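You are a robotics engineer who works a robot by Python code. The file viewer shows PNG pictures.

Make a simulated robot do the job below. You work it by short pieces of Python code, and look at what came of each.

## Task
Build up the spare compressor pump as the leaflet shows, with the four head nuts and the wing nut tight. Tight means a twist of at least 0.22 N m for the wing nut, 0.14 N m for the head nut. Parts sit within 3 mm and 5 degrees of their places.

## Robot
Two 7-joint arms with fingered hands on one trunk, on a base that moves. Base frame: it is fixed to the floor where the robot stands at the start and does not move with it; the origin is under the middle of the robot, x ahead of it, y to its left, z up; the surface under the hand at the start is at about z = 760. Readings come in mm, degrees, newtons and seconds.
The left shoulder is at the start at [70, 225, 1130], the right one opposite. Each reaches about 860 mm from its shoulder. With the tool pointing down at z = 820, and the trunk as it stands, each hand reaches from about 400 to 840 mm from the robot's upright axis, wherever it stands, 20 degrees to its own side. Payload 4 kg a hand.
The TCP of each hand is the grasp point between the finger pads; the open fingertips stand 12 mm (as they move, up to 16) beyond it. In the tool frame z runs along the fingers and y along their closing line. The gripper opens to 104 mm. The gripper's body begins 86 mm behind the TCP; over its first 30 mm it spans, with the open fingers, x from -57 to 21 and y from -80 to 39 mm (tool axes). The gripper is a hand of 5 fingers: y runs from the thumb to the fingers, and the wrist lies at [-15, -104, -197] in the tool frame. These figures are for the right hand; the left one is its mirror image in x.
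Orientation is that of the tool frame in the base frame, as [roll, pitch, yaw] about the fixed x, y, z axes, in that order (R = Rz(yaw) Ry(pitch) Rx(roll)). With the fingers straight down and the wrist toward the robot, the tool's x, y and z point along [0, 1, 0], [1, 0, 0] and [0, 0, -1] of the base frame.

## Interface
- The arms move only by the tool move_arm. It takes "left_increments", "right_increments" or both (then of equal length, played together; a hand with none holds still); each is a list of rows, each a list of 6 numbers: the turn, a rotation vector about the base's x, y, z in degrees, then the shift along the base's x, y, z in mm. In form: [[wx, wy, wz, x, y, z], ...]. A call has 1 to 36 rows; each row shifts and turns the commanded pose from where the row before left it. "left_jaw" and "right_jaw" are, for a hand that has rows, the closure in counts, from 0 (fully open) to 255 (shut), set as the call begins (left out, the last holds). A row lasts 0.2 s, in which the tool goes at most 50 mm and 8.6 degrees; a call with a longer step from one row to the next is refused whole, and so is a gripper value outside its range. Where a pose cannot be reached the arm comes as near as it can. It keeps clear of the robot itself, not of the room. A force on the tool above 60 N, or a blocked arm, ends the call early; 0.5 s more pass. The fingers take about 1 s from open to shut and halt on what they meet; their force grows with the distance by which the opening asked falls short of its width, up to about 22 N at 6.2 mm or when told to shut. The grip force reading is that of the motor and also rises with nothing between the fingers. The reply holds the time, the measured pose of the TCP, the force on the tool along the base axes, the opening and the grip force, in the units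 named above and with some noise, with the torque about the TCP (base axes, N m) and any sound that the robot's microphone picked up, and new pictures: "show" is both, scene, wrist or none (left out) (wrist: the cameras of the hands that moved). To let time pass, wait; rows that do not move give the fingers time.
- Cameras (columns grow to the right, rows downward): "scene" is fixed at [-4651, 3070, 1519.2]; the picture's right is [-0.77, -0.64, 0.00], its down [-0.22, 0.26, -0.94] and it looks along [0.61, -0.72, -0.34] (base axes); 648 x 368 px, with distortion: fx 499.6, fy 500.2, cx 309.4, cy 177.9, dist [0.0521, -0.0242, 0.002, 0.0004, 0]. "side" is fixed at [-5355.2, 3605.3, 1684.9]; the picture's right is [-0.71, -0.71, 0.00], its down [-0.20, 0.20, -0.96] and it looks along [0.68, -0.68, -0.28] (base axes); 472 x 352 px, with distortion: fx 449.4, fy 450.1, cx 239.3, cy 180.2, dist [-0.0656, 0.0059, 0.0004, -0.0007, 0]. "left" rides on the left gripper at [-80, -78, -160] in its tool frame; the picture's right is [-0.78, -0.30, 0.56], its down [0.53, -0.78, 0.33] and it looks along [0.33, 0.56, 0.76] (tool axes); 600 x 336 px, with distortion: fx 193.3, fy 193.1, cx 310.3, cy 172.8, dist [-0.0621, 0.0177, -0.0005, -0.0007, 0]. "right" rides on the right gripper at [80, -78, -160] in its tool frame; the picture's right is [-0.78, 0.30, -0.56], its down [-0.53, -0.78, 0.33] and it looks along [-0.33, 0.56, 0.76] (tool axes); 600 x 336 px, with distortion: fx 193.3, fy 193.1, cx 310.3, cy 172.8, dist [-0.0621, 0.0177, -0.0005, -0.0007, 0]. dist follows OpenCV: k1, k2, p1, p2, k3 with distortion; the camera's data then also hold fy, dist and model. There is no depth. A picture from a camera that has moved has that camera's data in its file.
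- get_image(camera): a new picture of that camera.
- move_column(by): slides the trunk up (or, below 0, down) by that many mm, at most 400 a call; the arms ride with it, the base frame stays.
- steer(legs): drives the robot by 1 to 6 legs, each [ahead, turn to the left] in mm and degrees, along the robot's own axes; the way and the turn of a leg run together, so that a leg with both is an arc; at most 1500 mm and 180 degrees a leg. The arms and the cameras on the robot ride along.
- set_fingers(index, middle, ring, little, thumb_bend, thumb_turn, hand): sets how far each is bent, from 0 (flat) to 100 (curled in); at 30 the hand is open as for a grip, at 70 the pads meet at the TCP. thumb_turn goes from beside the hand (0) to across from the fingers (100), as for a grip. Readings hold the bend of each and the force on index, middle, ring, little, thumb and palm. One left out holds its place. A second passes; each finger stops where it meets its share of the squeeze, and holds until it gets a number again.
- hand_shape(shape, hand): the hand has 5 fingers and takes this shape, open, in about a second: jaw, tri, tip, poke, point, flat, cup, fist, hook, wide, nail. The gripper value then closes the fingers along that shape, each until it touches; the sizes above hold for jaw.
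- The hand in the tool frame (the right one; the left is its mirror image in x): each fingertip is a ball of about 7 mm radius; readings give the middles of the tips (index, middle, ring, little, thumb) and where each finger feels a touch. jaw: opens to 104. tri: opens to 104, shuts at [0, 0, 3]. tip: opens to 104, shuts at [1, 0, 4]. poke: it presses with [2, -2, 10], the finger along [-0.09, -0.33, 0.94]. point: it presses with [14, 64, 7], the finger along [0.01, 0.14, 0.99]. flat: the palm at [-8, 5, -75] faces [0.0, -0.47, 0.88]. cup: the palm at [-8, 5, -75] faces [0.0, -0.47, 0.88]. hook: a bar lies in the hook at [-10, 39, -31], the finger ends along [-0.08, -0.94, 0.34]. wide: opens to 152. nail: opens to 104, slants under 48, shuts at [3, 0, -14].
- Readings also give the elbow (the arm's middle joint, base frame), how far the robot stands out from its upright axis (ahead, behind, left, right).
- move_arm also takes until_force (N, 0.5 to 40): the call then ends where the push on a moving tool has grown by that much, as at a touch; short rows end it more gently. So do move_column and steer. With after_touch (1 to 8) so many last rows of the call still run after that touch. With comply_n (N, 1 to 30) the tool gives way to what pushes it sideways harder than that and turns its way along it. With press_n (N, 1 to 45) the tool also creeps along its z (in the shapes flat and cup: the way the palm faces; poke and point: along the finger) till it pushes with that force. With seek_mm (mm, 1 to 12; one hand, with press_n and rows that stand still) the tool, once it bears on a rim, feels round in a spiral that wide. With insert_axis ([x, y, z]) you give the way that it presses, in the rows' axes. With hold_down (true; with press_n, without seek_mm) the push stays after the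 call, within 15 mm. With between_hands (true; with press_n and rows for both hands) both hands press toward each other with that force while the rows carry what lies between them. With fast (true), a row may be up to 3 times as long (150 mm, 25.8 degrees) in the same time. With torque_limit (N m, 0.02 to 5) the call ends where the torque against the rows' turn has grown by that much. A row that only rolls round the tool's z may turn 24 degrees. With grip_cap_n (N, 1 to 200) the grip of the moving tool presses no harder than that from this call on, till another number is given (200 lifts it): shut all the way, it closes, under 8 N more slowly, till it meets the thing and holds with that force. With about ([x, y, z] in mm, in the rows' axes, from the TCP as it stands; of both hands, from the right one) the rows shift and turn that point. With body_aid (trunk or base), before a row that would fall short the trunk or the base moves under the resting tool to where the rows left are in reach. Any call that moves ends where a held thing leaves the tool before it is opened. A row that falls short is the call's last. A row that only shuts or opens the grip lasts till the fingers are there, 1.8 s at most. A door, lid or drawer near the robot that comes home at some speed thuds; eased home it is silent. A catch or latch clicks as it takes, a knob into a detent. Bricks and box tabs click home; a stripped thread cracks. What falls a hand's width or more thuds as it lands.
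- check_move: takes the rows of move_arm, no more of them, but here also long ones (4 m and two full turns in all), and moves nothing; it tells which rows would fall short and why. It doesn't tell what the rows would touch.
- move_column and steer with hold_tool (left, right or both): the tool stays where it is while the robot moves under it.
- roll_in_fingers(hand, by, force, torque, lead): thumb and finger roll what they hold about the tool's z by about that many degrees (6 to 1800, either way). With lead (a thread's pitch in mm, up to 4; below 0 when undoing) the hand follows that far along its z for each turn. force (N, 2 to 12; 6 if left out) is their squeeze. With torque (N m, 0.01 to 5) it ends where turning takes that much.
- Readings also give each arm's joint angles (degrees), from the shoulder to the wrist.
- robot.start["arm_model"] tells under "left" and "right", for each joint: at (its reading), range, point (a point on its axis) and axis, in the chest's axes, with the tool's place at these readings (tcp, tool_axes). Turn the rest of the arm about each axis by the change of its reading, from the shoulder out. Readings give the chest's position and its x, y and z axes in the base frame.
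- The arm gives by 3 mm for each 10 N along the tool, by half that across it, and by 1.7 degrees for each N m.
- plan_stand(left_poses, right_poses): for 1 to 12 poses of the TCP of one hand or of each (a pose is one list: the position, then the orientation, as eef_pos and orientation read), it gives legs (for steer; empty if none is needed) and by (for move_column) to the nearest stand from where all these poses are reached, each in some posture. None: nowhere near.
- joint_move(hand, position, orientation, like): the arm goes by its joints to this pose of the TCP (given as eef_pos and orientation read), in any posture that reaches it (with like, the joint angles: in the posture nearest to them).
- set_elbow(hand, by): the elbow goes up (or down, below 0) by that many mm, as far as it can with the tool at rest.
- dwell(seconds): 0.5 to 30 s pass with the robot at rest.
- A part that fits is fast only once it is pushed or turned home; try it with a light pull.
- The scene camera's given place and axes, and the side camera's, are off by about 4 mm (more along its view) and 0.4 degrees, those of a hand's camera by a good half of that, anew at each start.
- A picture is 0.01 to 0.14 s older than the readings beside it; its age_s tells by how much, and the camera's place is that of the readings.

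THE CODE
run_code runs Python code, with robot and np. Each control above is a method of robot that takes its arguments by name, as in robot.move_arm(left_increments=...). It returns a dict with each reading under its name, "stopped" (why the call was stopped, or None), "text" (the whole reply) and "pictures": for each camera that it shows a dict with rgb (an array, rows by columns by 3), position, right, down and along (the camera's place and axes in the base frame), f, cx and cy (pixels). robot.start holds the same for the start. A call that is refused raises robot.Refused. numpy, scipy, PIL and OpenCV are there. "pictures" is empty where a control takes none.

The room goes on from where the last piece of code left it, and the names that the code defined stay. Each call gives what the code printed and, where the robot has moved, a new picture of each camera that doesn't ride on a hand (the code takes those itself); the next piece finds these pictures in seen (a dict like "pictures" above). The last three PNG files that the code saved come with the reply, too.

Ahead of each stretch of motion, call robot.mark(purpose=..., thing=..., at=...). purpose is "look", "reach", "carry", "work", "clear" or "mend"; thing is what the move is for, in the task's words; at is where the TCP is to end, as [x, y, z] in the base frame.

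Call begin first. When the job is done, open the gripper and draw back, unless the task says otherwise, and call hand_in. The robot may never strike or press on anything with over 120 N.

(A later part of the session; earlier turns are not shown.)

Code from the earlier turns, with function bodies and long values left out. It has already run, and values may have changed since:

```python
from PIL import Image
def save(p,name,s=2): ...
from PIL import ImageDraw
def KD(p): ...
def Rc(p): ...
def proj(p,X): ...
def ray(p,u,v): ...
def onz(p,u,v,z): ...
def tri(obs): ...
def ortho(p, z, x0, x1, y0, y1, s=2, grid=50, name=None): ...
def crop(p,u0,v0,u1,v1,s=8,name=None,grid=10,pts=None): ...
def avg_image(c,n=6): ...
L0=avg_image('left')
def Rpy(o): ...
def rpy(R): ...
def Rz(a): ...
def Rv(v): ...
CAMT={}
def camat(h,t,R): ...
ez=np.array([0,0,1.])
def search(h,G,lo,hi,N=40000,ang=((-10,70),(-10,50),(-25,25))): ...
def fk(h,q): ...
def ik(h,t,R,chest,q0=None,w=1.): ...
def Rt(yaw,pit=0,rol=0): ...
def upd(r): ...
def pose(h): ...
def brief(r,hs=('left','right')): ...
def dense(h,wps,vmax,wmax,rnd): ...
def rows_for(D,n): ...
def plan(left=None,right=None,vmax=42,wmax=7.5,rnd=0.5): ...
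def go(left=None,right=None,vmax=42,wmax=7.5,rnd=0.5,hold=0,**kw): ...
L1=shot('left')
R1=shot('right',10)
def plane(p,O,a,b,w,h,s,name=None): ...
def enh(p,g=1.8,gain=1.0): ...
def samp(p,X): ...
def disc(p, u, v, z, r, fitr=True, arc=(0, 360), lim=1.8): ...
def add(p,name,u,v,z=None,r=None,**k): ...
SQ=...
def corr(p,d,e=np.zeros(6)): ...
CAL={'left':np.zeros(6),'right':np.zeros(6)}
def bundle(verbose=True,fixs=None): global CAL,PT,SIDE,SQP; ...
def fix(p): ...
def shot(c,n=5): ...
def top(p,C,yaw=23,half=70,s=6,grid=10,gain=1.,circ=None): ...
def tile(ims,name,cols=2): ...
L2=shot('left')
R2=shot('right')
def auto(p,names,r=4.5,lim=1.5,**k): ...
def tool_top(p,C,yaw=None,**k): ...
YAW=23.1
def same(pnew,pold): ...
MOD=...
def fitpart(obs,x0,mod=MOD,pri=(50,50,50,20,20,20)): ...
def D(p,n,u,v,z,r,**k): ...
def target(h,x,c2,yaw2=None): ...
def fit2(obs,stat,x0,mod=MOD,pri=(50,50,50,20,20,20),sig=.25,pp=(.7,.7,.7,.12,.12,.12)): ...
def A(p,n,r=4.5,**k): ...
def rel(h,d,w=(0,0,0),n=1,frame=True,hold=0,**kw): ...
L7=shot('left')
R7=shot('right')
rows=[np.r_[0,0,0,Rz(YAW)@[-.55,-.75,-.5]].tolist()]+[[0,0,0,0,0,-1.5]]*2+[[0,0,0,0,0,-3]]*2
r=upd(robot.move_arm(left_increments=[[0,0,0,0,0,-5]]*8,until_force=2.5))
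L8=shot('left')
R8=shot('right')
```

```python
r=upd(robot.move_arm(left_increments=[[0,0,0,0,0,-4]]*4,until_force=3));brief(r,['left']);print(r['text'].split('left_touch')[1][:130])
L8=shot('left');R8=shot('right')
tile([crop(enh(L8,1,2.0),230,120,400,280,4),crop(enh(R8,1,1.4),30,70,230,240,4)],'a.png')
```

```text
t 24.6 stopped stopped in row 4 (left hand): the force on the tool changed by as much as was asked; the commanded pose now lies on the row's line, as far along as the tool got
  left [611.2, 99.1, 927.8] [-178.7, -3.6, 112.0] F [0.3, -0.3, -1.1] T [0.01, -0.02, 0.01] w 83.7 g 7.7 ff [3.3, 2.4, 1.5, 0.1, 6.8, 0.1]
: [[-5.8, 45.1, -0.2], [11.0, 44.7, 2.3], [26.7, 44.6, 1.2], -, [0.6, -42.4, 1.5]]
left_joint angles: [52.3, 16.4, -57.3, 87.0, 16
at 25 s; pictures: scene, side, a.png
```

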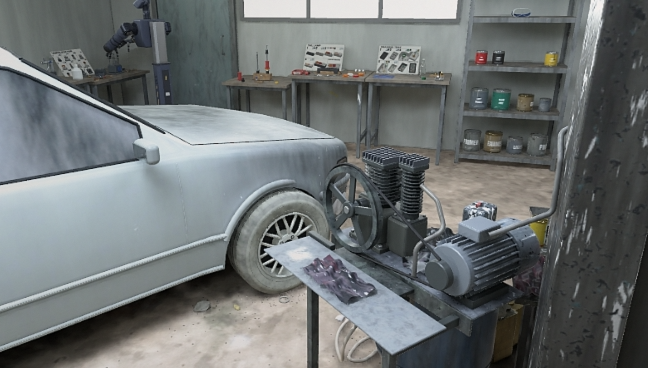

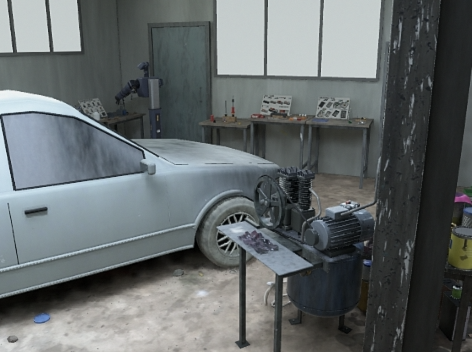

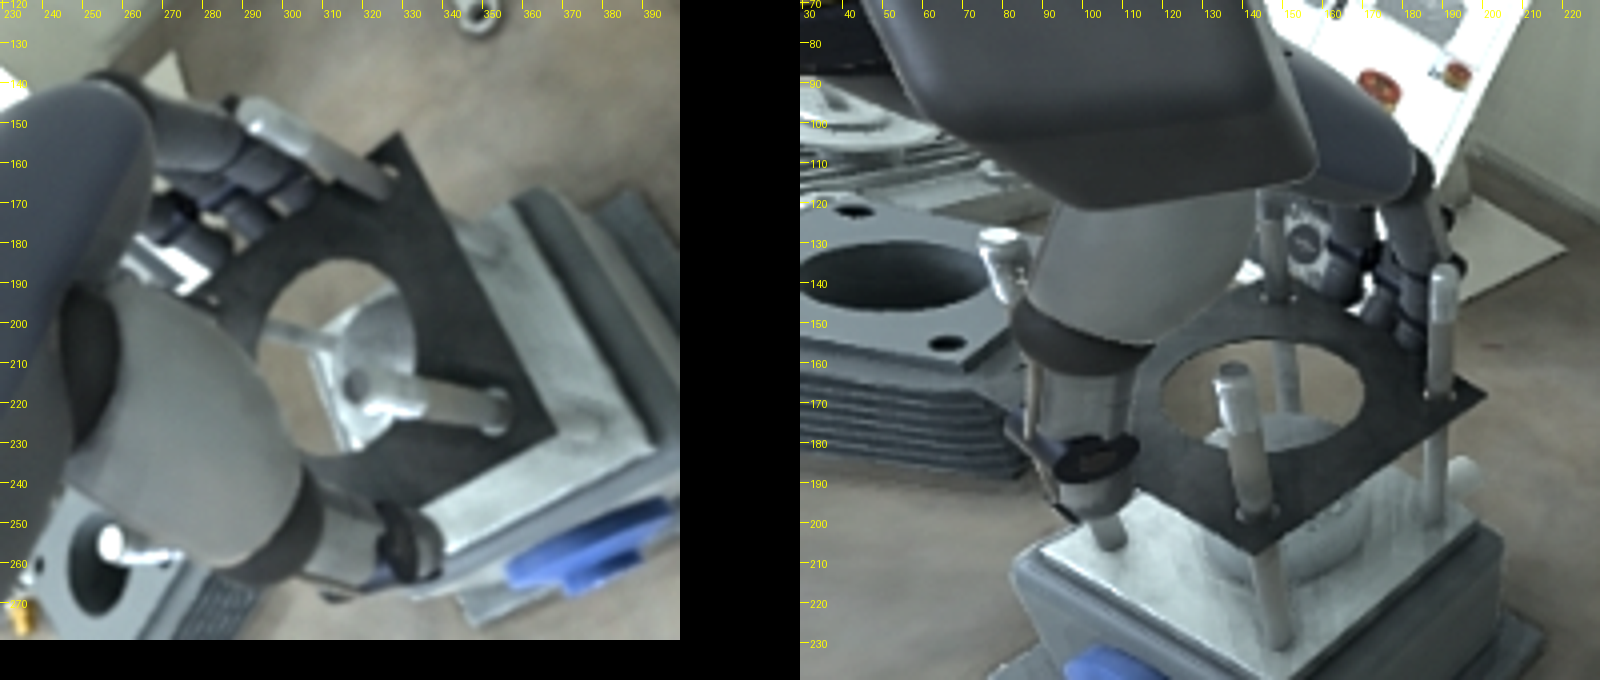

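```python
robot.mark(purpose='clear',thing='base gasket',at=[605,112,1010])
r=upd(robot.move_arm(left_increments=[[0]*6]*2,left_jaw=0));brief(r,['left']);print([l for l in r['text'].split('\n') if 'sound' in l or 'hear' in l or 'thud' in l])
L8=shot('left');R8=shot('right')
tile([crop(enh(L8,1,2.0),230,120,400,280,4),crop(enh(R8,1,1.4),30,90,230,260,4)],'a.png')
```

```text
t 25.9 stopped None
  left [612.8, 100.6, 928.8] [-178.7, -3.7, 112.0] F [2.7, 2.7, 2.5] T [-0.04, 0.08, -0.1] w 103.0 g 0.1 ff [0.1, 0.1, 0.1, 3.7, 0.0, 0.0]
[]
at 26 s; pictures: scene, side, a.png
```

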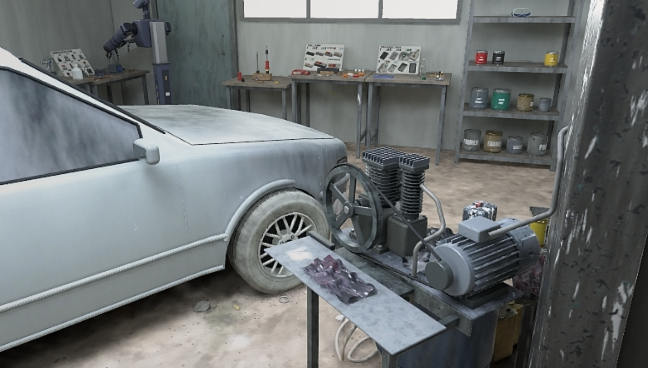

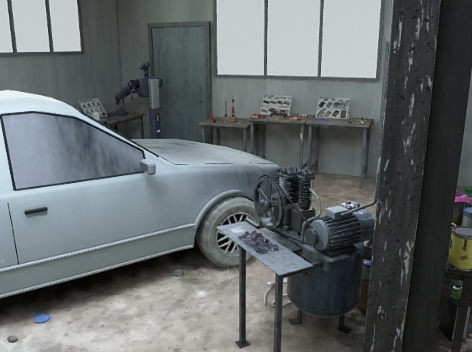

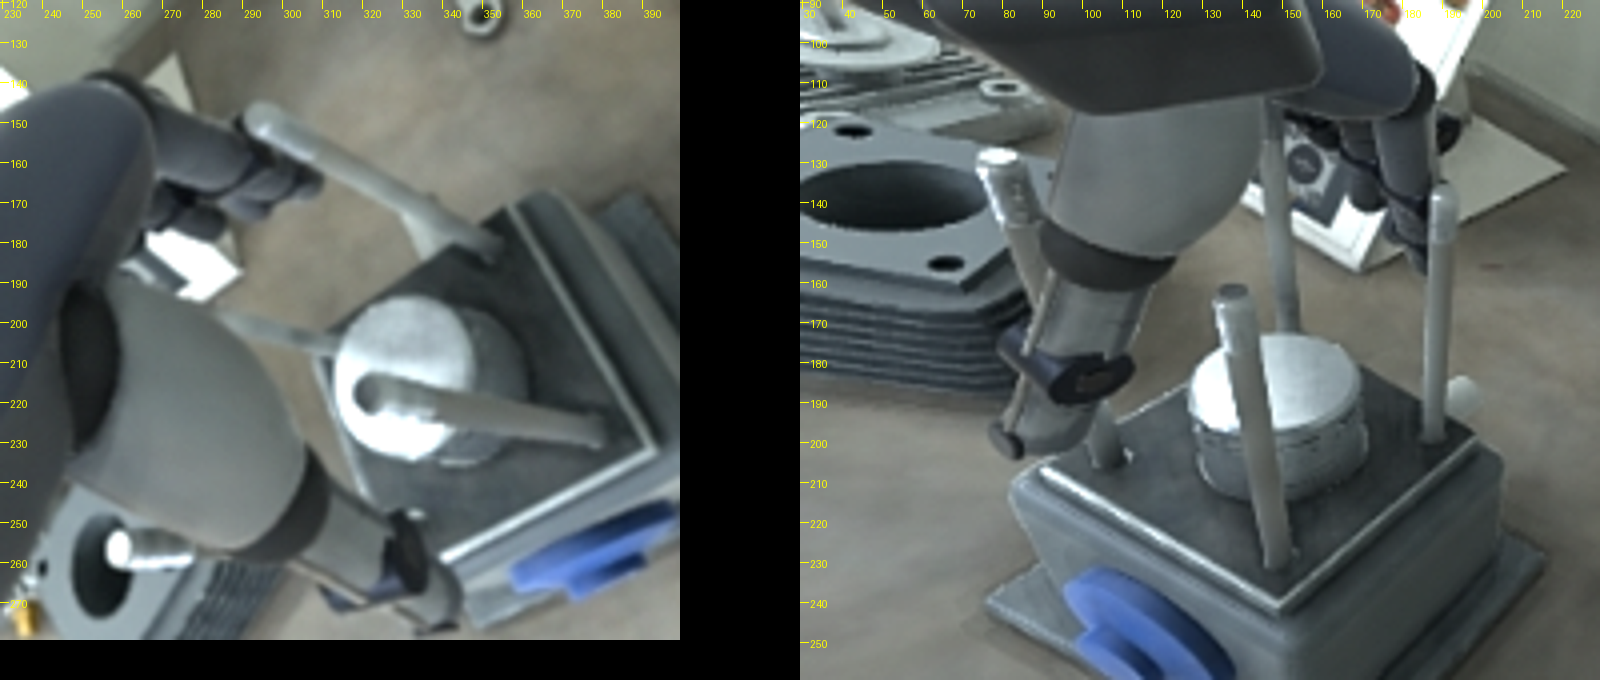

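```python
cy=SQP['cy'].copy();Rcy=Rz(cy[3])
def side(p,C,R,face,off,half=65,z0=5,z1=-80,s=7,gain=1.8):
    # view of the vertical plane at distance off along direction `face` (deg in the part frame)
    n=R@Rz(face)[:,0];a=R@Rz(face)[:,1]
    im=plane(p,np.array(C)+n*off-a*half+[0,0,z0],a,-ez,2*half,z0-z1,s)
    im=Image.fromarray(np.clip(np.asarray(im)*float(gain),0,255).astype(np.uint8));d=ImageDraw.Draw(im,'RGBA')
    for g in range(-(half//10)*10,half+1,10): d.line([((g+half)*s,0),((g+half)*s,im.height)],fill=(255,255,0,45));d.text(((g+half)*s+2,2),str(g),fill=(255,255,0))
    for g in range(int(np.ceil(z1/10))*10,z0+1,10): d.line([(0,(z0-g)*s),(im.width,(z0-g)*s)],fill=(255,255,0,45));d.text((2,(z0-g)*s),str(g),fill=(255,255,0))
    return im
tile([side(R2,cy[:3],Rcy,-90,50,s=6,gain=2.2),side(L2,cy[:3],Rcy,180,50,s=6,gain=2.2),side(R2,cy[:3],Rcy,180,50,s=6,gain=2.2),side(L1,cy[:3],Rcy,180,50,s=6,gain=2.2)],'a.png')
tile([top(p,cy[:3]-[0,0,6],cy[3],gain=1.7,s=5) for p in (L0,L2,R2,R1)],'b.png')
```

```text
at 26 s; pictures: a.png, b.png
```

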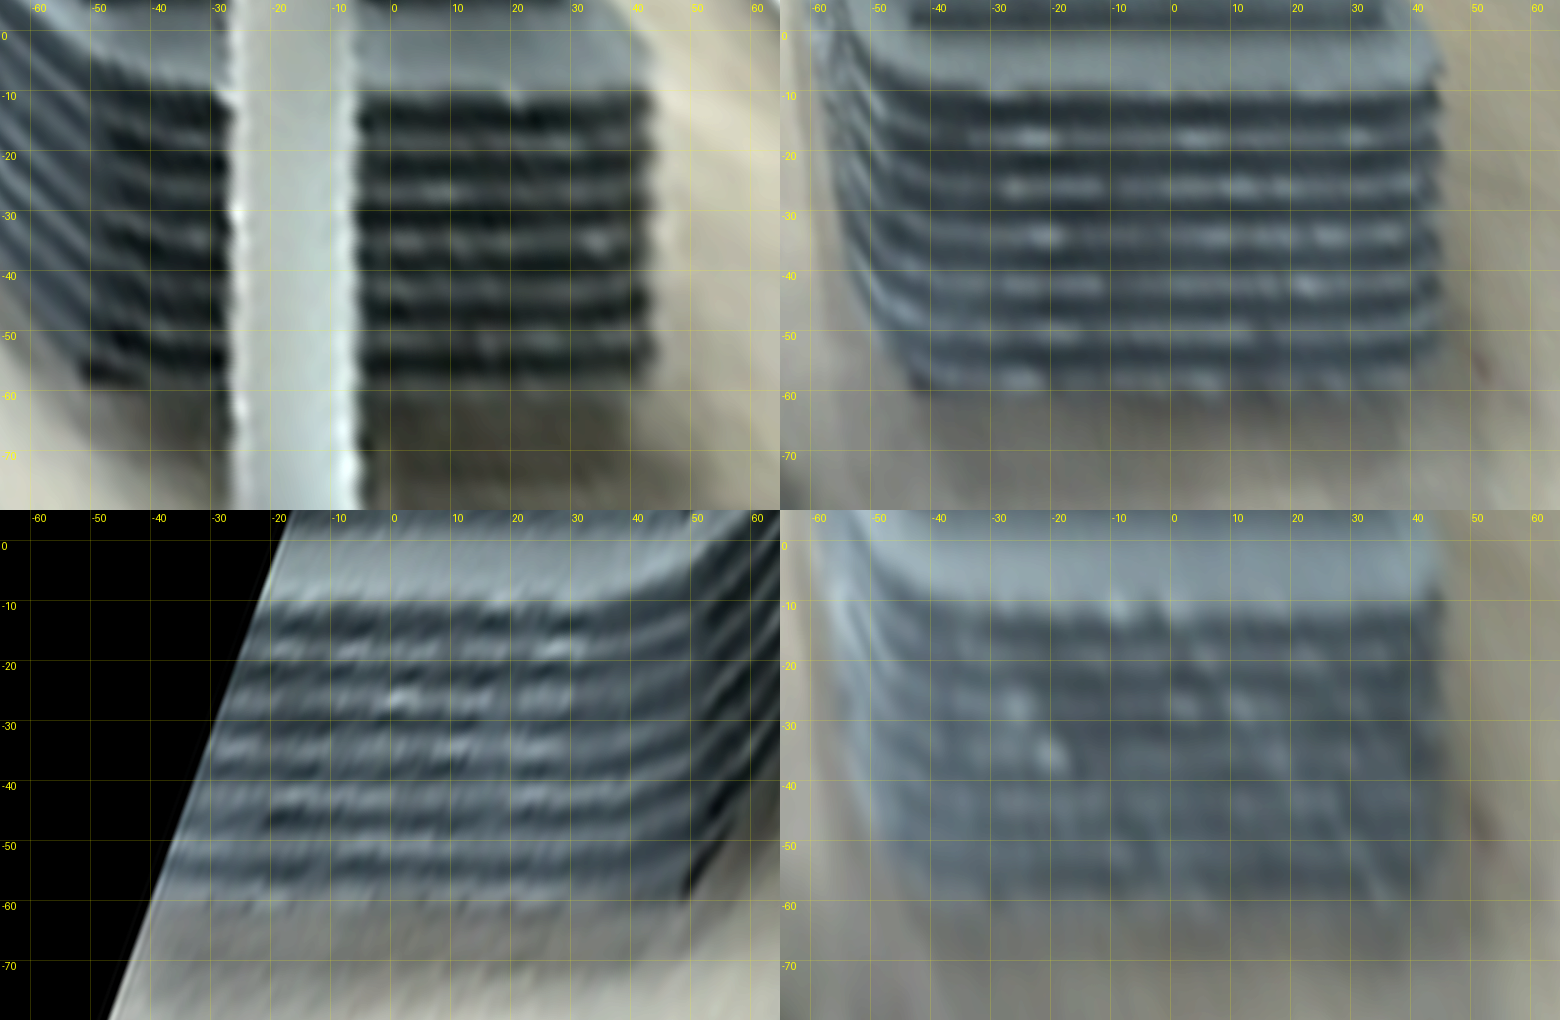

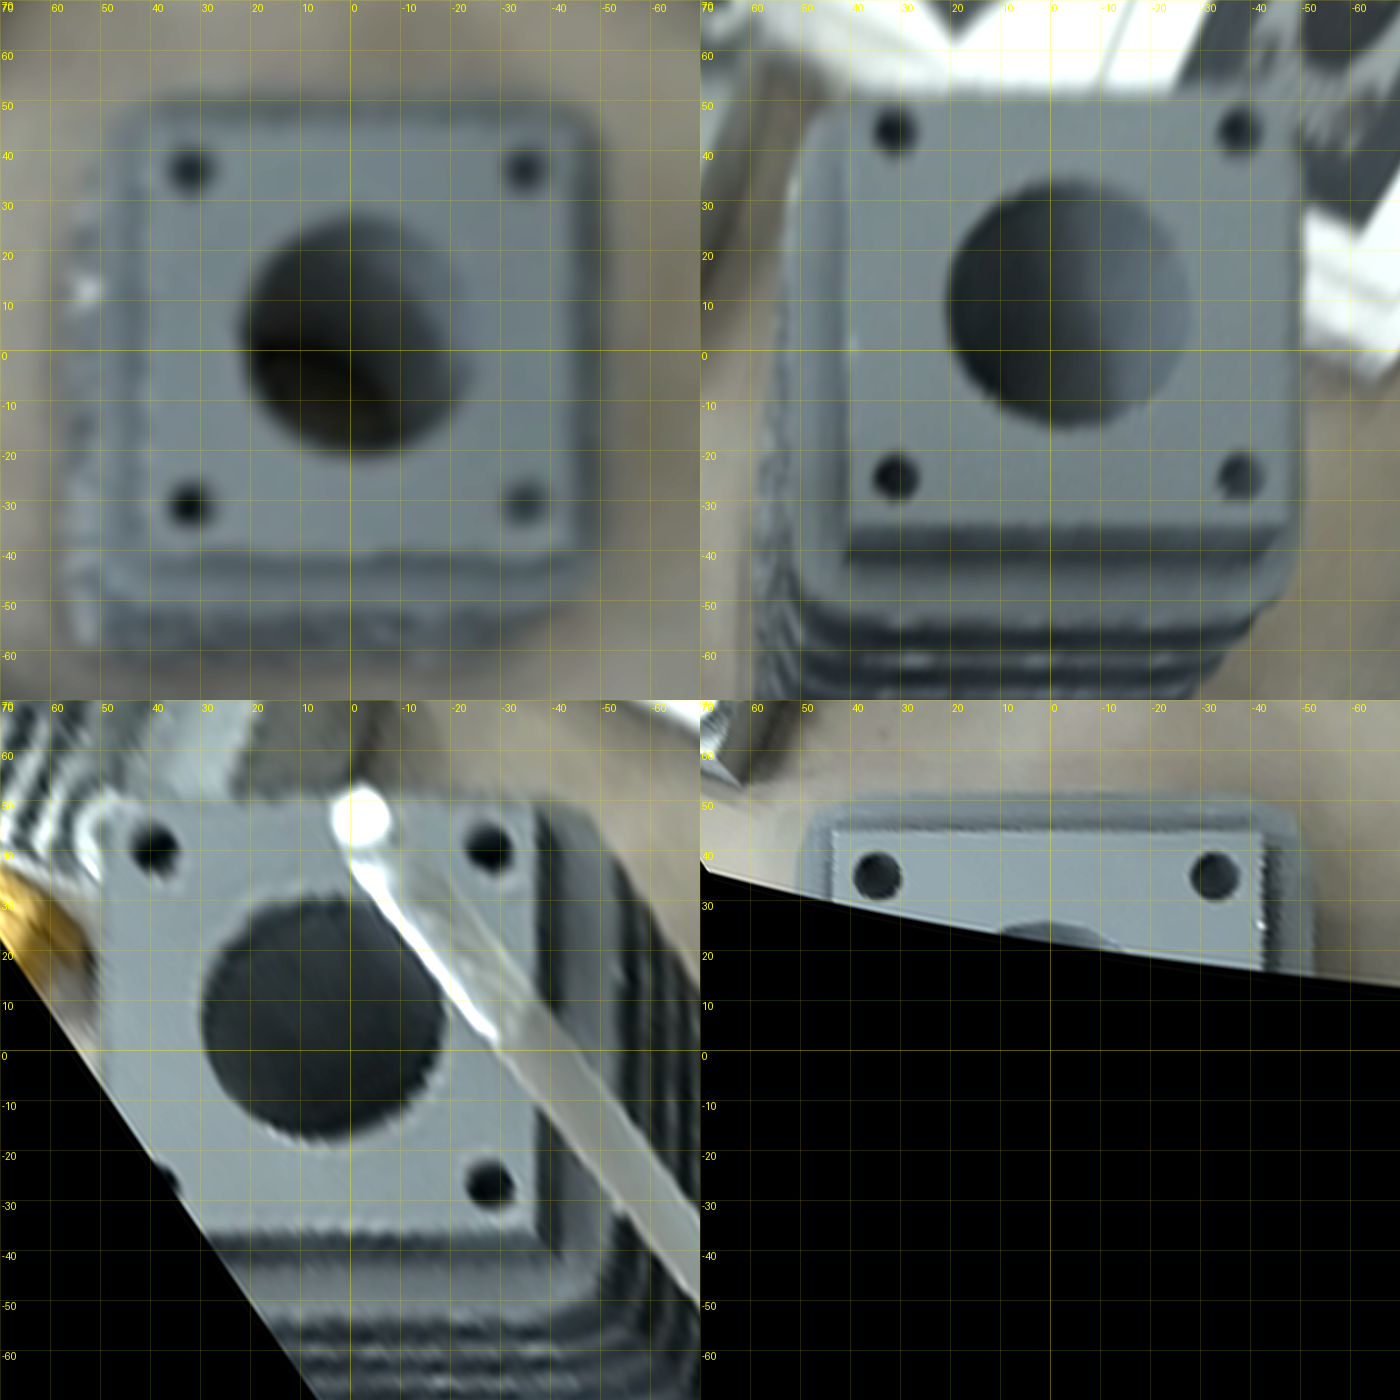

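```python
r=upd(robot.hand_shape(shape='wide',hand='left'));brief(r,['left']);print(r['left_fingertips'])
t,R=pose('left');Rg=Rt(cy[3]);tg=cy[:3]-3*Rg[:,0];tg[2]=0
robot.mark(purpose='reach',thing='cylinder',at=(tg+[0,0,821]).tolist())
a=plan(left=[(t+[0,0,70],R),([590,165,1015],Rt(28)),(tg+[0,-10,930],Rt(46)),(tg+[0,0,855],Rg)],vmax=40,rnd=.45)
print(robot.check_move(**a)['text']);print(np.round(t+np.cumsum(np.array(a['left_increments'])[:,3:],0)))
```

```text
t 26.8 stopped None
  left [610.5, 97.8, 929.0] [-178.7, -3.7, 112.0] F [0.5, -0.1, -0.4] T [-0.02, 0.0, -0.02] w 150.8 g 0.1 ff [0.0, 0.0, 0.0, 0.1, 0.1, 0.0]
[[-5.6, 81.6, -13.9], [11.0, 81.2, -12.0], [27.4, 79.5, -13.5], [45.7, 75.1, -33.5], [0.8, -83.3, -13.9]]
every row is in reach
left fingertips at the last pose, as now bent (base frame): [[608.0, 366.0, 869.0], [594.0, 376.0, 867.0], [581.0, 385.0, 868.0], [565.0, 394.0, 889.0], [495.0, 246.0, 869.0]]
[[ 610.   98.  940.]
 [ 610.   98.  966.]
 [ 608.  107.  996.]
 [ 598.  138. 1008.]
 [ 588.  172. 1007.]
 [ 578.  204.  990.]
 [ 568.  235.  970.]
 [ 559.  266.  950.]
 [ 551.  292.  926.]
 [ 549.  302.  891.]
 [ 549.  306.  866.]
 [ 549.  307.  855.]]
at 27 s; pictures: scene, side
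```

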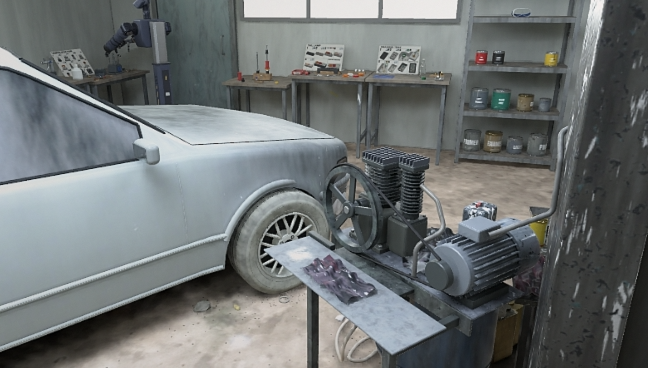

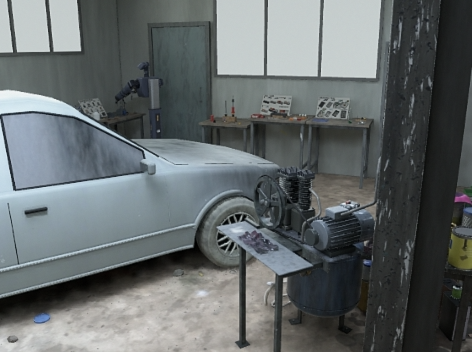

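```python
r=upd(robot.move_arm(**a,left_jaw=42));brief(r,['left']);print(r['left_fingertips'])
L9=shot('left');R9=shot('right')
tile([crop(enh(L9,1,1.8),230,110,420,300,4,pts=[PT[n] for n in SQ['cy']]),crop(enh(R9,1,1.4),0,70,230,260,4,pts=[PT[n] for n in SQ['cy']+SQ['st']])],'a.png')
```

```text
t 29.7 stopped None
  left [549.5, 307.6, 852.8] [-179.8, 0.0, 139.1] F [0.3, -0.5, -0.6] T [0.02, -0.01, 0.03] w 126.9 g 0.1 ff [0.0, 0.0, 0.0, 0.1, 0.1, 0.0]
[[-6.6, 70.0, -4.8], [10.9, 70.4, -2.8], [27.0, 71.0, -6.7], [43.1, 65.7, -25.1], [0.1, -71.0, -4.3]]
at 30 s; pictures: scene, side, a.png
```

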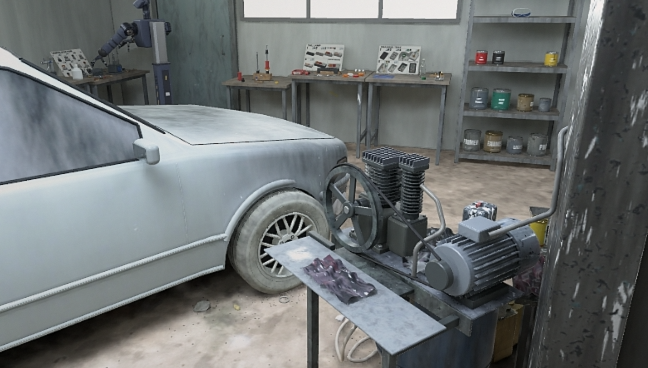

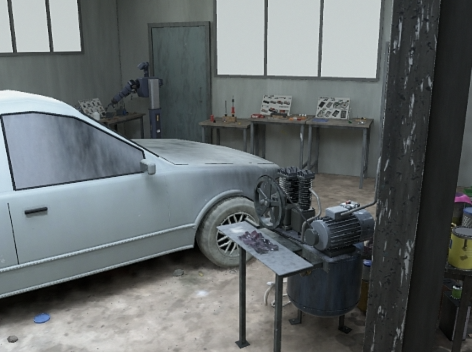

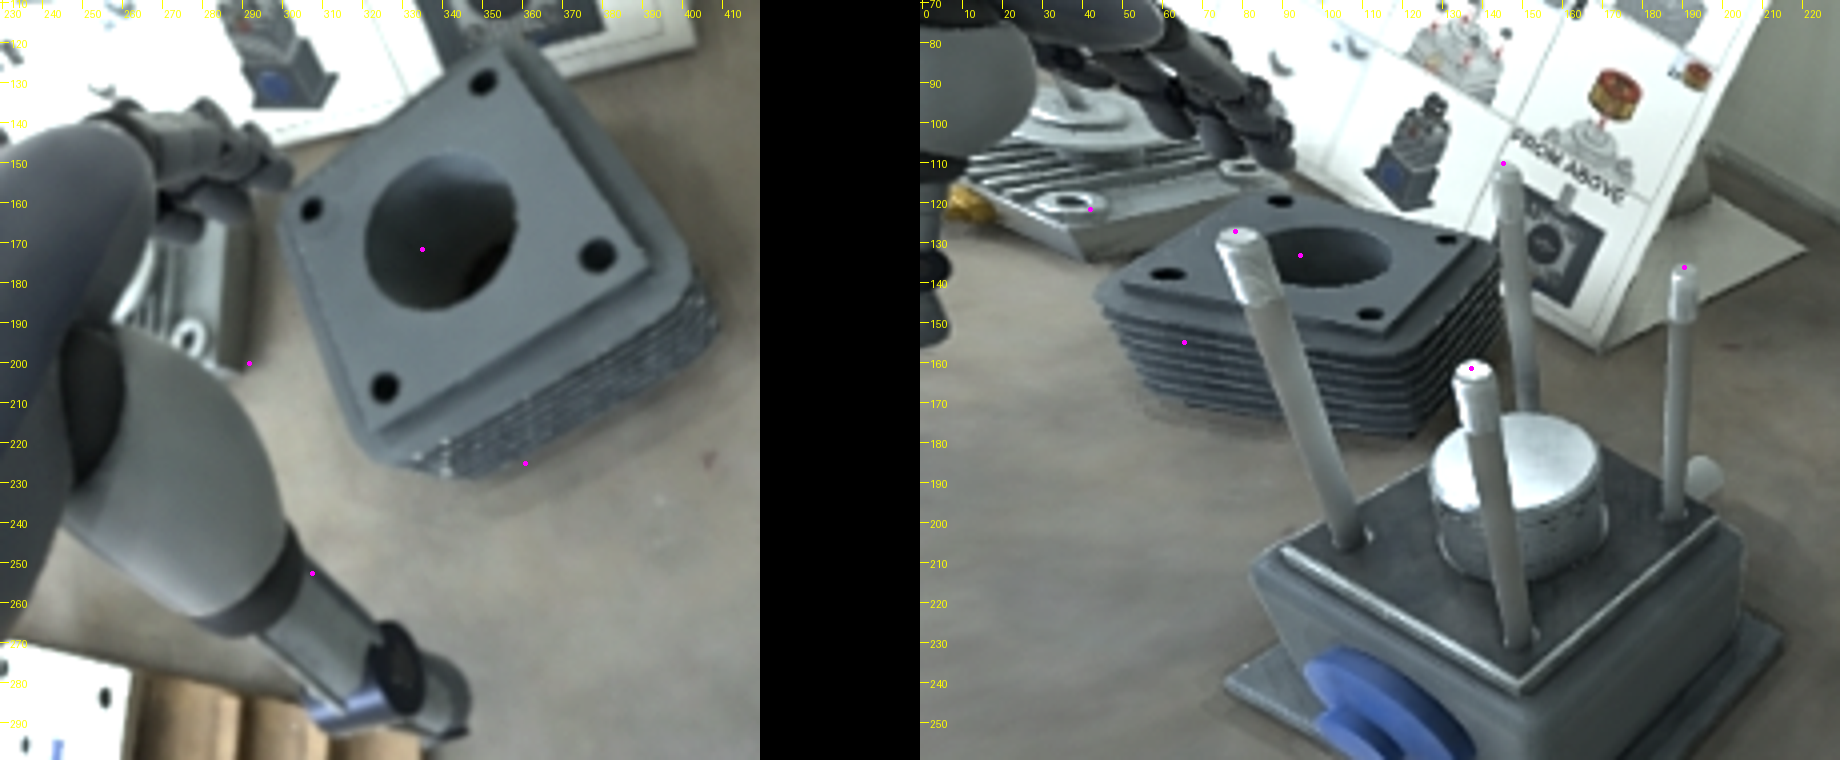

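```python
print(r['text'])
obs=[D(L9,'BR',350.2,130,832.6,4.4),D(L9,'BL',307.3,161.7,832.6,4.4),D(L9,'FL',325.7,206.3,832.6,4.4),D(L9,'FR',378.7,173.3,832.6,4.4),D(R9,'FL',61.2,137.8,832.6,4.5),D(R9,'BL',89.5,119.7,832.6,4.5),D(R9,'BR',131,129.2,832.6,4.5),D(R9,'FR',112,148,832.6,4.5)]
stat=[A(R9,'nut1',4),A(R9,'ring',6.3),A(R9,'pist',21.8),A(R9,'stFR',3.1,lim=1),A(R9,'stFL',3.1,lim=1.2),A(R9,'hdFR',4.6),A(R9,'hdBR',4.6),A(L9,'hdFR',4,lim=2.5),A(L9,'vpBR',4,lim=2.5)]
x=fit2(obs,stat,[590,320,832.6,0,0,26])
save(L9,'a.png');save(R9,'b.png')
```

```text
time: 29.7
left_eef_pos: [549.5, 307.6, 852.8]
left_orientation: [-179.8, 0.0, 139.1]
left_contact_force: [0.3, -0.5, -0.6]
left_torque: [0.02, -0.01, 0.03]
left_grip_width: 126.9
left_grip_force: 0.1
left_shape: wide
left_bend: [24.0, 24.0, 22.0, 19.0, 0.0, 100.0]
left_finger forces: [0.0, 0.0, 0.0, 0.1, 0.1, 0.0]
left_fingertips: [[-6.6, 70.0, -4.8], [10.9, 70.4, -2.8], [27.0, 71.0, -6.7], [43.1, 65.7, -25.1], [0.1, -71.0, -4.3]]
left_joint angles: [31.8, 39.3, -44.4, 98.6, 12.3, -93.7, 85.4]
left_elbow: [220.3, 423.0, 1031.7]
right_eef_pos: [689.1, -75.6, 1000.1]
right_orientation: [159.1, -14.9, 126.0]
right_contact_force: [0.0, 0.3, 0.2]
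right_torque: [0.05, -0.01, 0.03]
right_grip_width: 103.8
right_grip_force: 0.1
right_shape: jaw
right_bend: [30.0, 30.0, 30.0, 30.0, 30.0, 97.0]
right_finger forces: [0.0, 0.0, 0.1, 0.1, 0.0, 0.0]
right_fingertips: [[5.3, 57.7, 3.6], [-10.6, 59.7, 3.7], [-27.4, 59.2, 0.8], [-42.5, 57.4, -19.4], [0.0, -58.6, 1.9]]
right_joint angles: [79.2, 36.1, -92.4, 76.9, -88.3, 20.7, -172.1]
right_elbow: [343.8, -402.6, 1196.6]
left joints allow a turn about the tool's z of: [230.0, -100.0]
trunk travel left (down, up): [-745.0, 195.0]
robot x, y, heading: [-2.9, 2.7, 0.2]
stands out: [768.0, 270.0, 504.0, 472.0]
chest position: [-0.2, -1.5, 1250.2]
chest axes: [[1.0, 0.0, -0.0001], [0.0, 1.0, 0.0], [0.0001, 0.0, 1.0]]
BR 350.37 130.2 4.19
BL 307.4 161.91 4.03
FL 325.75 206.52 4.19
FR 378.94 173.5 4.44
FL 61.6 138.09 4.33
BL 89.66 119.82 4.36
BR 131.2 129.44 3.98
FR 112.14 148.1 4.27
nut1 205.7 295.17 4.01
ring 245.92 188.59 6.23
pist 148.95 184.07 21.66
stFR 137.97 161.95 3.03
stFL 79.19 128.0 2.9
hdFR 34.47 119.67 6.41
hdBR 80.08 110.74 7.35
hdFR 276.66 194.34 3.43
vpBR 255.79 284.01 4.09
pose [600.66 311.6  832.86  -0.19  -0.04  27.03] sd [0.22 0.64 0.59 0.38 0.37 0.19] 
cams [-0.25 -0.67  0.17  0.05 -0.07 -0.04 -0.32 -0.29 -0.61  0.07  0.06 -0.04]
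lBR(0.0,-0.0) lBL(0.1,-0.0) lFL(0.1,-0.1) lFR(-0.1,-0.0) rFL(-0.1,0.0) rBL(-0.1,-0.1) rBR(0.0,0.0) rFR(-0.0,0.1) rnut1(0.2,0.0) rring(0.0,-0.1) rpist(-0.3,0.1) rstFR(0.0,0.0) rstFL(-0.1,-0.1) rhdFR(1.0,-0.3) rhdBR(-0.2,0.3) lhdFR(-0.4,0.3) lvpBR(0.1,-0.1)
rel to studs (f,l,z) [  73.53  194.48 -146.13] yaw err 27.0
at 30 s; pictures: a.png, b.png
```

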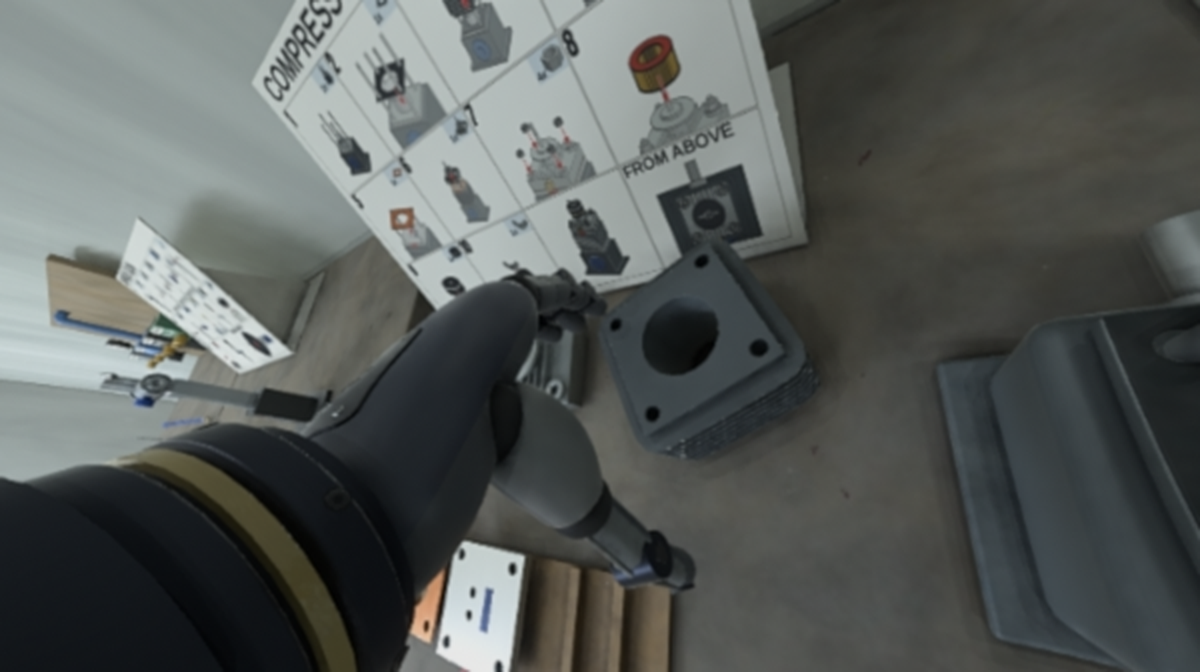

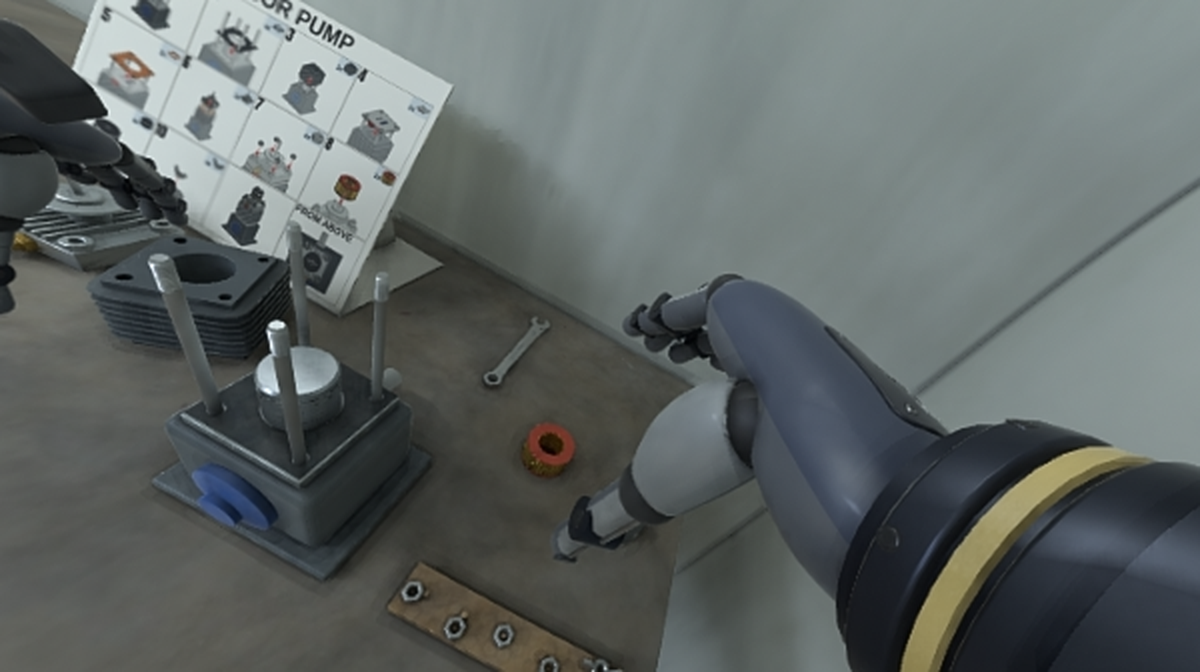

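```python
cy=np.r_[x[:3],x[5]+YAW]
c=L8['position'];print(c,R8['position'],np.linalg.norm(c-R8['position']))
M=Rc(L8)
pts=[c]+[c+M.T@[a,b,d] for a in(-21,21) for b in (-21,21) for d in (0,-23)]
crop(enh(R8,1.3,1.5),0,0,260,160,5,'a.png',pts=pts)
Rg=Rt(cy[3]);tg=cy[:3]-3*Rg[:,0];tg[2]=821.5
p=camat('left',tg,Rg);M=Rc(p)
print(np.array([p['position']+M.T@[a,b,d] for a in(-21,21) for b in (-21,21) for d in (0,-23)]),PT['stBL'],PT['stFL'])
```

```text
[ 576.7  -13.3 1088.2] [ 553.3 -112.9 1139.9] 114.59311229803312
[[ 624.6  219.4 1001.8]
 [ 622.3  204.7 1019.4]
 [ 586.5  208.8  987.8]
 [ 584.2  194.  1005.3]
 [ 641.7  189.   978.5]
 [ 639.4  174.2  996. ]
 [ 603.6  178.3  964.5]
 [ 601.2  163.6  982. ]] [626.7 147.2 979. ] [566.  121.3 979. ]
at 30 s; pictures: a.png
```

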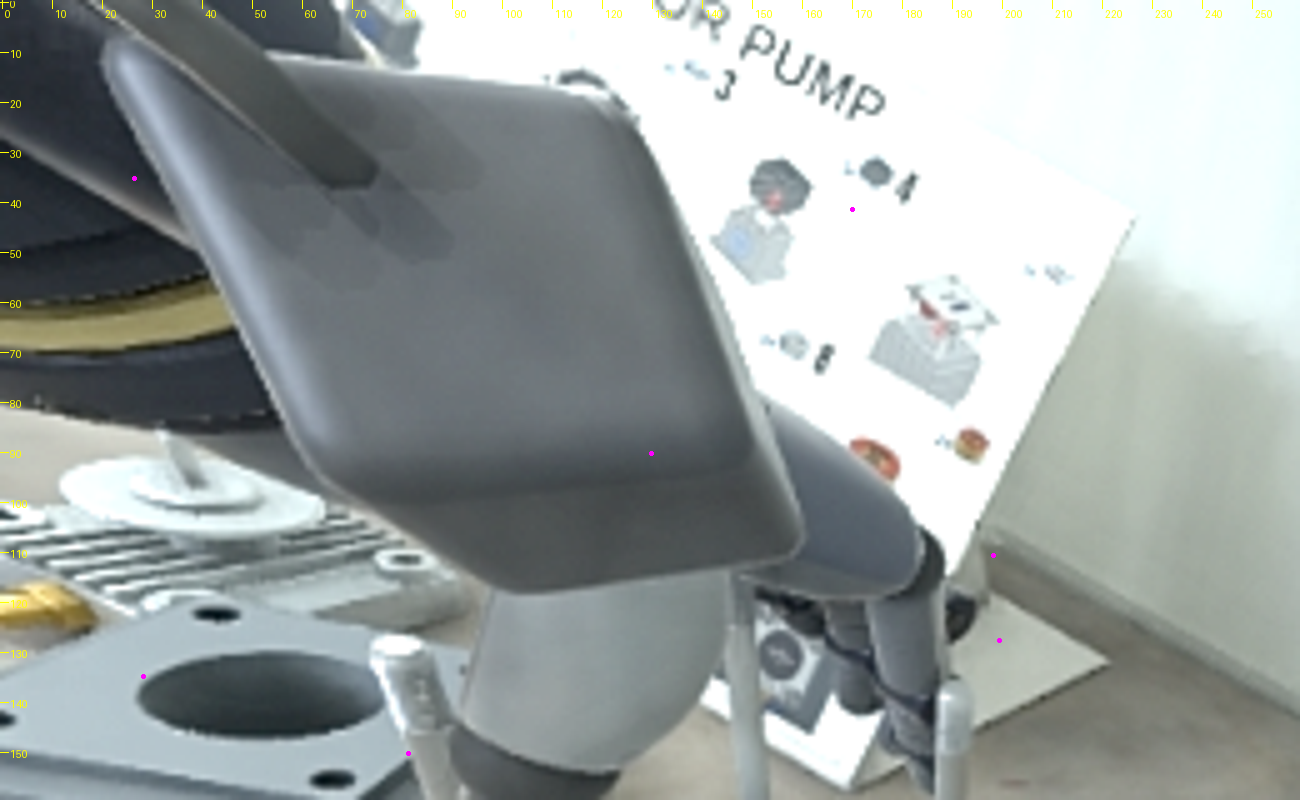

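```python
robot.mark(purpose='reach',thing='cylinder',at=tg.tolist())
t,R=pose('left')
r=go(left=[(tg+[-3,0,34],Rg),(tg+[0,0,1],Rg)],vmax=20,rnd=.3)
L10=shot('left');R10=shot('right')
q=lambda p,n,u=None:None
def PA(p,x,n,r=4.4,mod=None,**k):
    mod=MOD if mod is None else mod
    X=x[:3]+Rz(YAW)@Rv(x[3:6])@mod[n];q=proj(p,X);return D(p,n,q[0],q[1],X[2],r,**k)
obs=[PA(L10,x,n,lim=3) for n in ['BR','FR','BL']]+[PA(L10,x,'C',23.7,lim=3)]+[PA(R10,x,n) for n in ['BR','FR']]
stat=[A(R10,'nut1',4),A(R10,'ring',6.3),A(R10,'pist',21.8),A(R10,'stFR',3.1,lim=1)]
x10=fit2(obs,stat,x,pri=(1,1,1,.2,.2,.3))
def intool(p,X):
    c,M=CAMT0[p['hand']];Rt_=Rc(p).T@M; t_=p['position']-Rt_@c
    return Rt_.T@(np.array(X)-t_),t_,Rt_
NOM={'left':(np.array([-80,-78,-160.]),CAMT['left'][1]),'right':(np.array([80,-78,-160.]),CAMT['right'][1])}
def upcam():
    global CAMT0
    CAMT0={h:(c+M.T@CAL[h][:3],Rv(CAL[h][3:]).T@M) for h,(c,M) in NOM.items()}
upcam();print(intool(L10,x10[:3]))
tile([crop(enh(L10,1,1.8),230,110,420,300,4),crop(enh(R10,1,1.4),0,70,230,260,4)],'a.png')
```

```text
t 31.3 stopped None
  left [603.0, 310.2, 823.6] [179.8, -0.1, 140.4] F [-0.6, -0.8, -1.0] T [-0.06, 0.01, -0.01] w 126.9 g 0.0 ff [0.1, 0.0, 0.0, 0.0, 0.0, 0.1]
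BR 323.38 161.56 4.25
FR 349.52 220.46 4.44
BL 276.88 193.48 4.01
C 307.72 205.22 23.64
BR 132.07 129.45 3.87
FR 113.29 147.96 4.34
nut1 205.72 295.17 3.99
ring 245.88 188.7 6.09
pist 148.96 184.07 21.69
stFR 137.99 162.05 3.05
pose [601.71 311.73 833.07  -0.14  -0.04  27.05] sd [0.39 0.59 0.55 0.19 0.19 0.17] 
cams [ 0.13  0.27  0.05 -0.03  0.03 -0.02  0.13 -0.27 -0.59  0.1  -0.01 -0.06]
lBR(-0.0,-0.1) lFR(-0.0,0.0) lBL(0.1,0.2) lC(-0.0,-0.1) rBR(0.1,-0.1) rFR(-0.1,0.1) rnut1(0.2,0.0) rring(0.2,-0.1) rpist(-0.2,0.1) rstFR(-0.0,-0.1)
rel to studs (f,l,z) [  74.54  194.18 -145.91] yaw err 27.02
(array([ 1.4,  0.1, -7.8]), array([602.7, 310.8, 825.3]), array([[-0.8,  0.6, -0. ],
       [ 0.6,  0.8,  0. ],
       [ 0. ,  0. , -1. ]]))
at 31 s; pictures: scene, side, a.png
```

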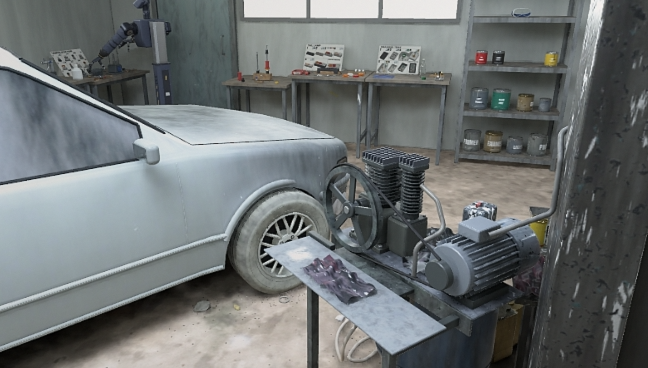

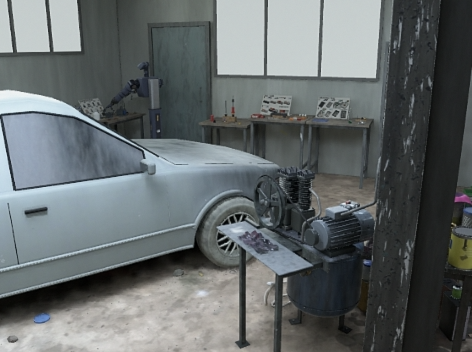

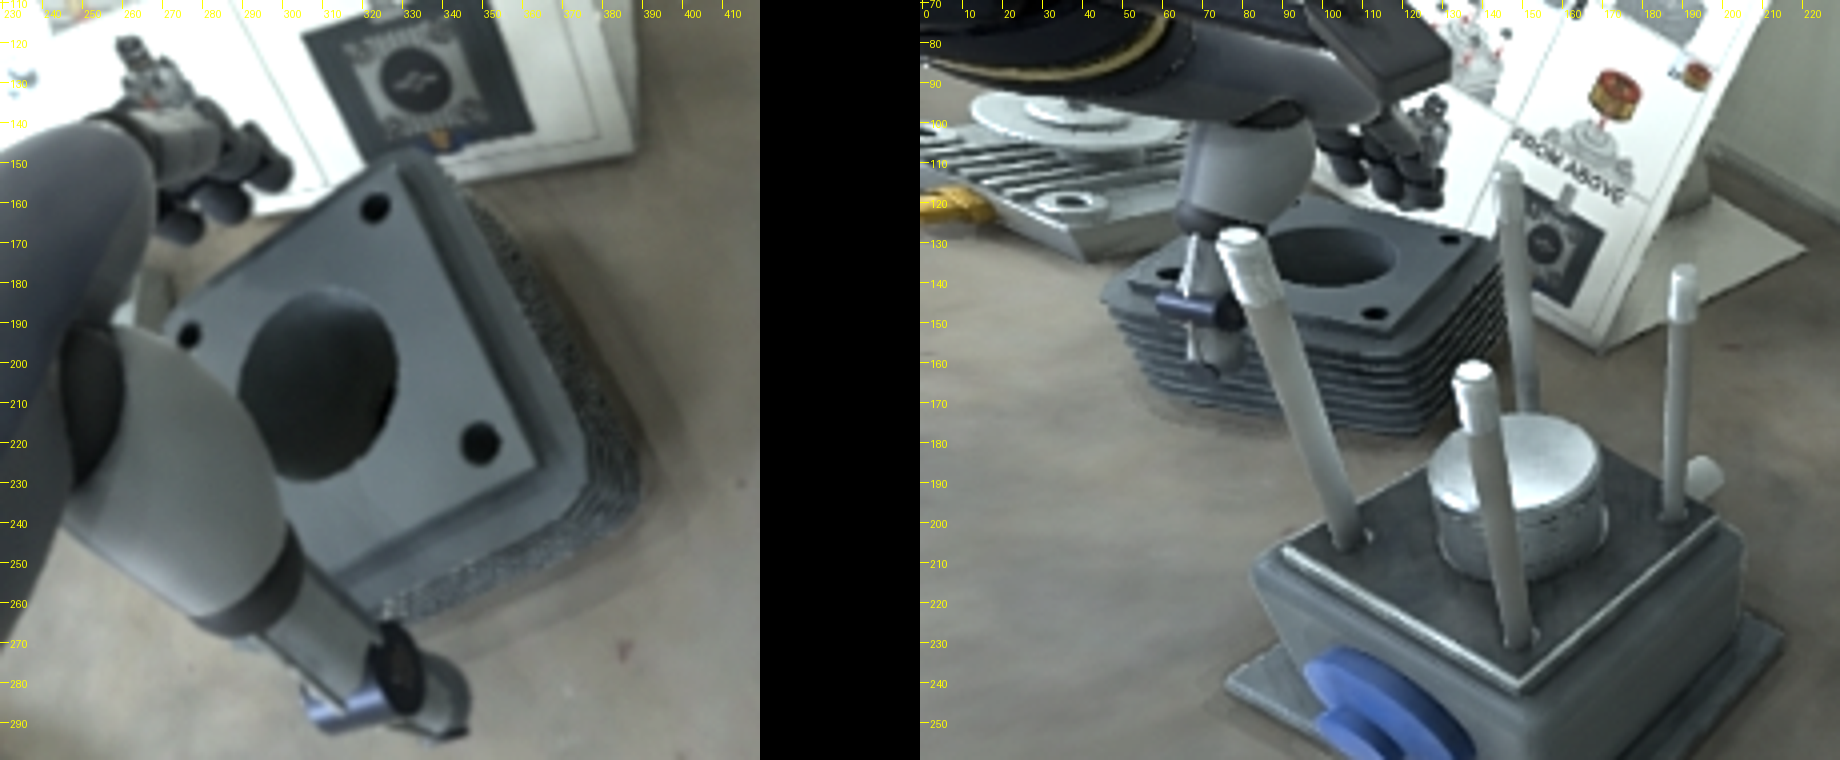

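```python
d=-1.5*Rg[:,0]+[0,0,-3.5]
r=rel('left',d,frame=False,n=1)
r=upd(robot.move_arm(left_increments=[[0]*6]*2,left_jaw=255,grip_cap_n=200));brief(r,['left']);print(r['left_fingertips'],r['left_bend'],r['text'].split('left_touch')[1][:130])
L11=shot('left');R11=shot('right')
obs=[PA(L11,x10,n,lim=3) for n in ['BR','FR','BL']]+[PA(L11,x10,'C',23.7,lim=3)]+[PA(R11,x10,n) for n in ['BR','FR']]
stat=[A(R11,'nut1',4),A(R11,'ring',6.3),A(R11,'pist',21.8),A(R11,'stFR',3.1,lim=1)]
x11=fit2(obs,stat,x10,pri=(2,2,1,1,1,2));print(intool(L11,x11[:3]))
tile([crop(enh(L11,1,1.8),230,110,420,300,4),crop(enh(R11,1,1.4),0,70,230,260,4)],'a.png')
```

```text
t 31.9 stopped None
  left [604.8, 308.5, 820.8] [179.8, -0.1, 140.4] F [0.3, -0.3, 0.0] T [-0.02, 0.0, 0.02] w 126.9 g 0.0 ff [0.0, 0.0, 0.1, 0.1, 0.0, 0.1]
t 33.6 stopped None
  left [604.2, 309.9, 823.4] [179.8, 0.0, 140.3] F [1.0, 1.8, 2.2] T [-0.1, -0.03, -0.11] w 100.0 g 21.9 ff [14.7, 6.7, 2.8, 0.1, 22.0, 0.0]
[[-5.8, 58.7, 2.1], [10.8, 57.1, 3.9], [27.0, 57.7, -0.6], [42.9, 57.2, -19.4], [-0.5, -57.7, 2.0]] [29.0, 31.0, 31.0, 31.0, 32.0, 97.0] : [[-6.7, 52.8, -3.3], [11.2, 53.2, 3.6], [27.2, 52.2, 0.2], -, [-0.5, -49.3, -4.0]]
left_joint angles: [37.2, 32.2, -46.5, 81.3, 
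BR 321.27 162.09 4.22
FR 347.36 221.52 4.37
BL 275.5 192.18 2.5
C 305.39 206.13 23.16
BR 132.21 129.45 3.92
FR 113.54 148.0 4.24
nut1 206.01 295.05 4.1
ring 246.0 188.69 6.08
pist 149.33 184.09 21.67
stFR 138.5 162.07 3.02
pose [602.04 312.07 832.06  -0.77   0.02  26.96] sd [0.44 0.82 0.63 0.51 0.51 0.27] 
cams [-0.86 -0.13 -0.48 -0.   -0.1  -0.   -0.18 -0.4  -0.6   0.06  0.02 -0.06]
lBR(0.2,-0.3) lFR(-0.1,0.1) lBL(-0.3,1.1) lC(0.1,-0.3) rBR(0.2,0.1) rFR(-0.1,0.1) rnut1(0.1,0.0) rring(0.1,-0.2) rpist(-0.3,0.0) rstFR(-0.0,-0.1)
rel to studs (f,l,z) [  74.98  194.37 -146.92] yaw err 26.93
(array([  2.6,  -0.7, -10.3]), array([604.4, 311. , 821.8]), array([[-0.8,  0.6,  0. ],
       [ 0.6,  0.8,  0. ],
       [ 0. ,  0. , -1. ]]))
at 34 s; pictures: scene, side, a.png
```

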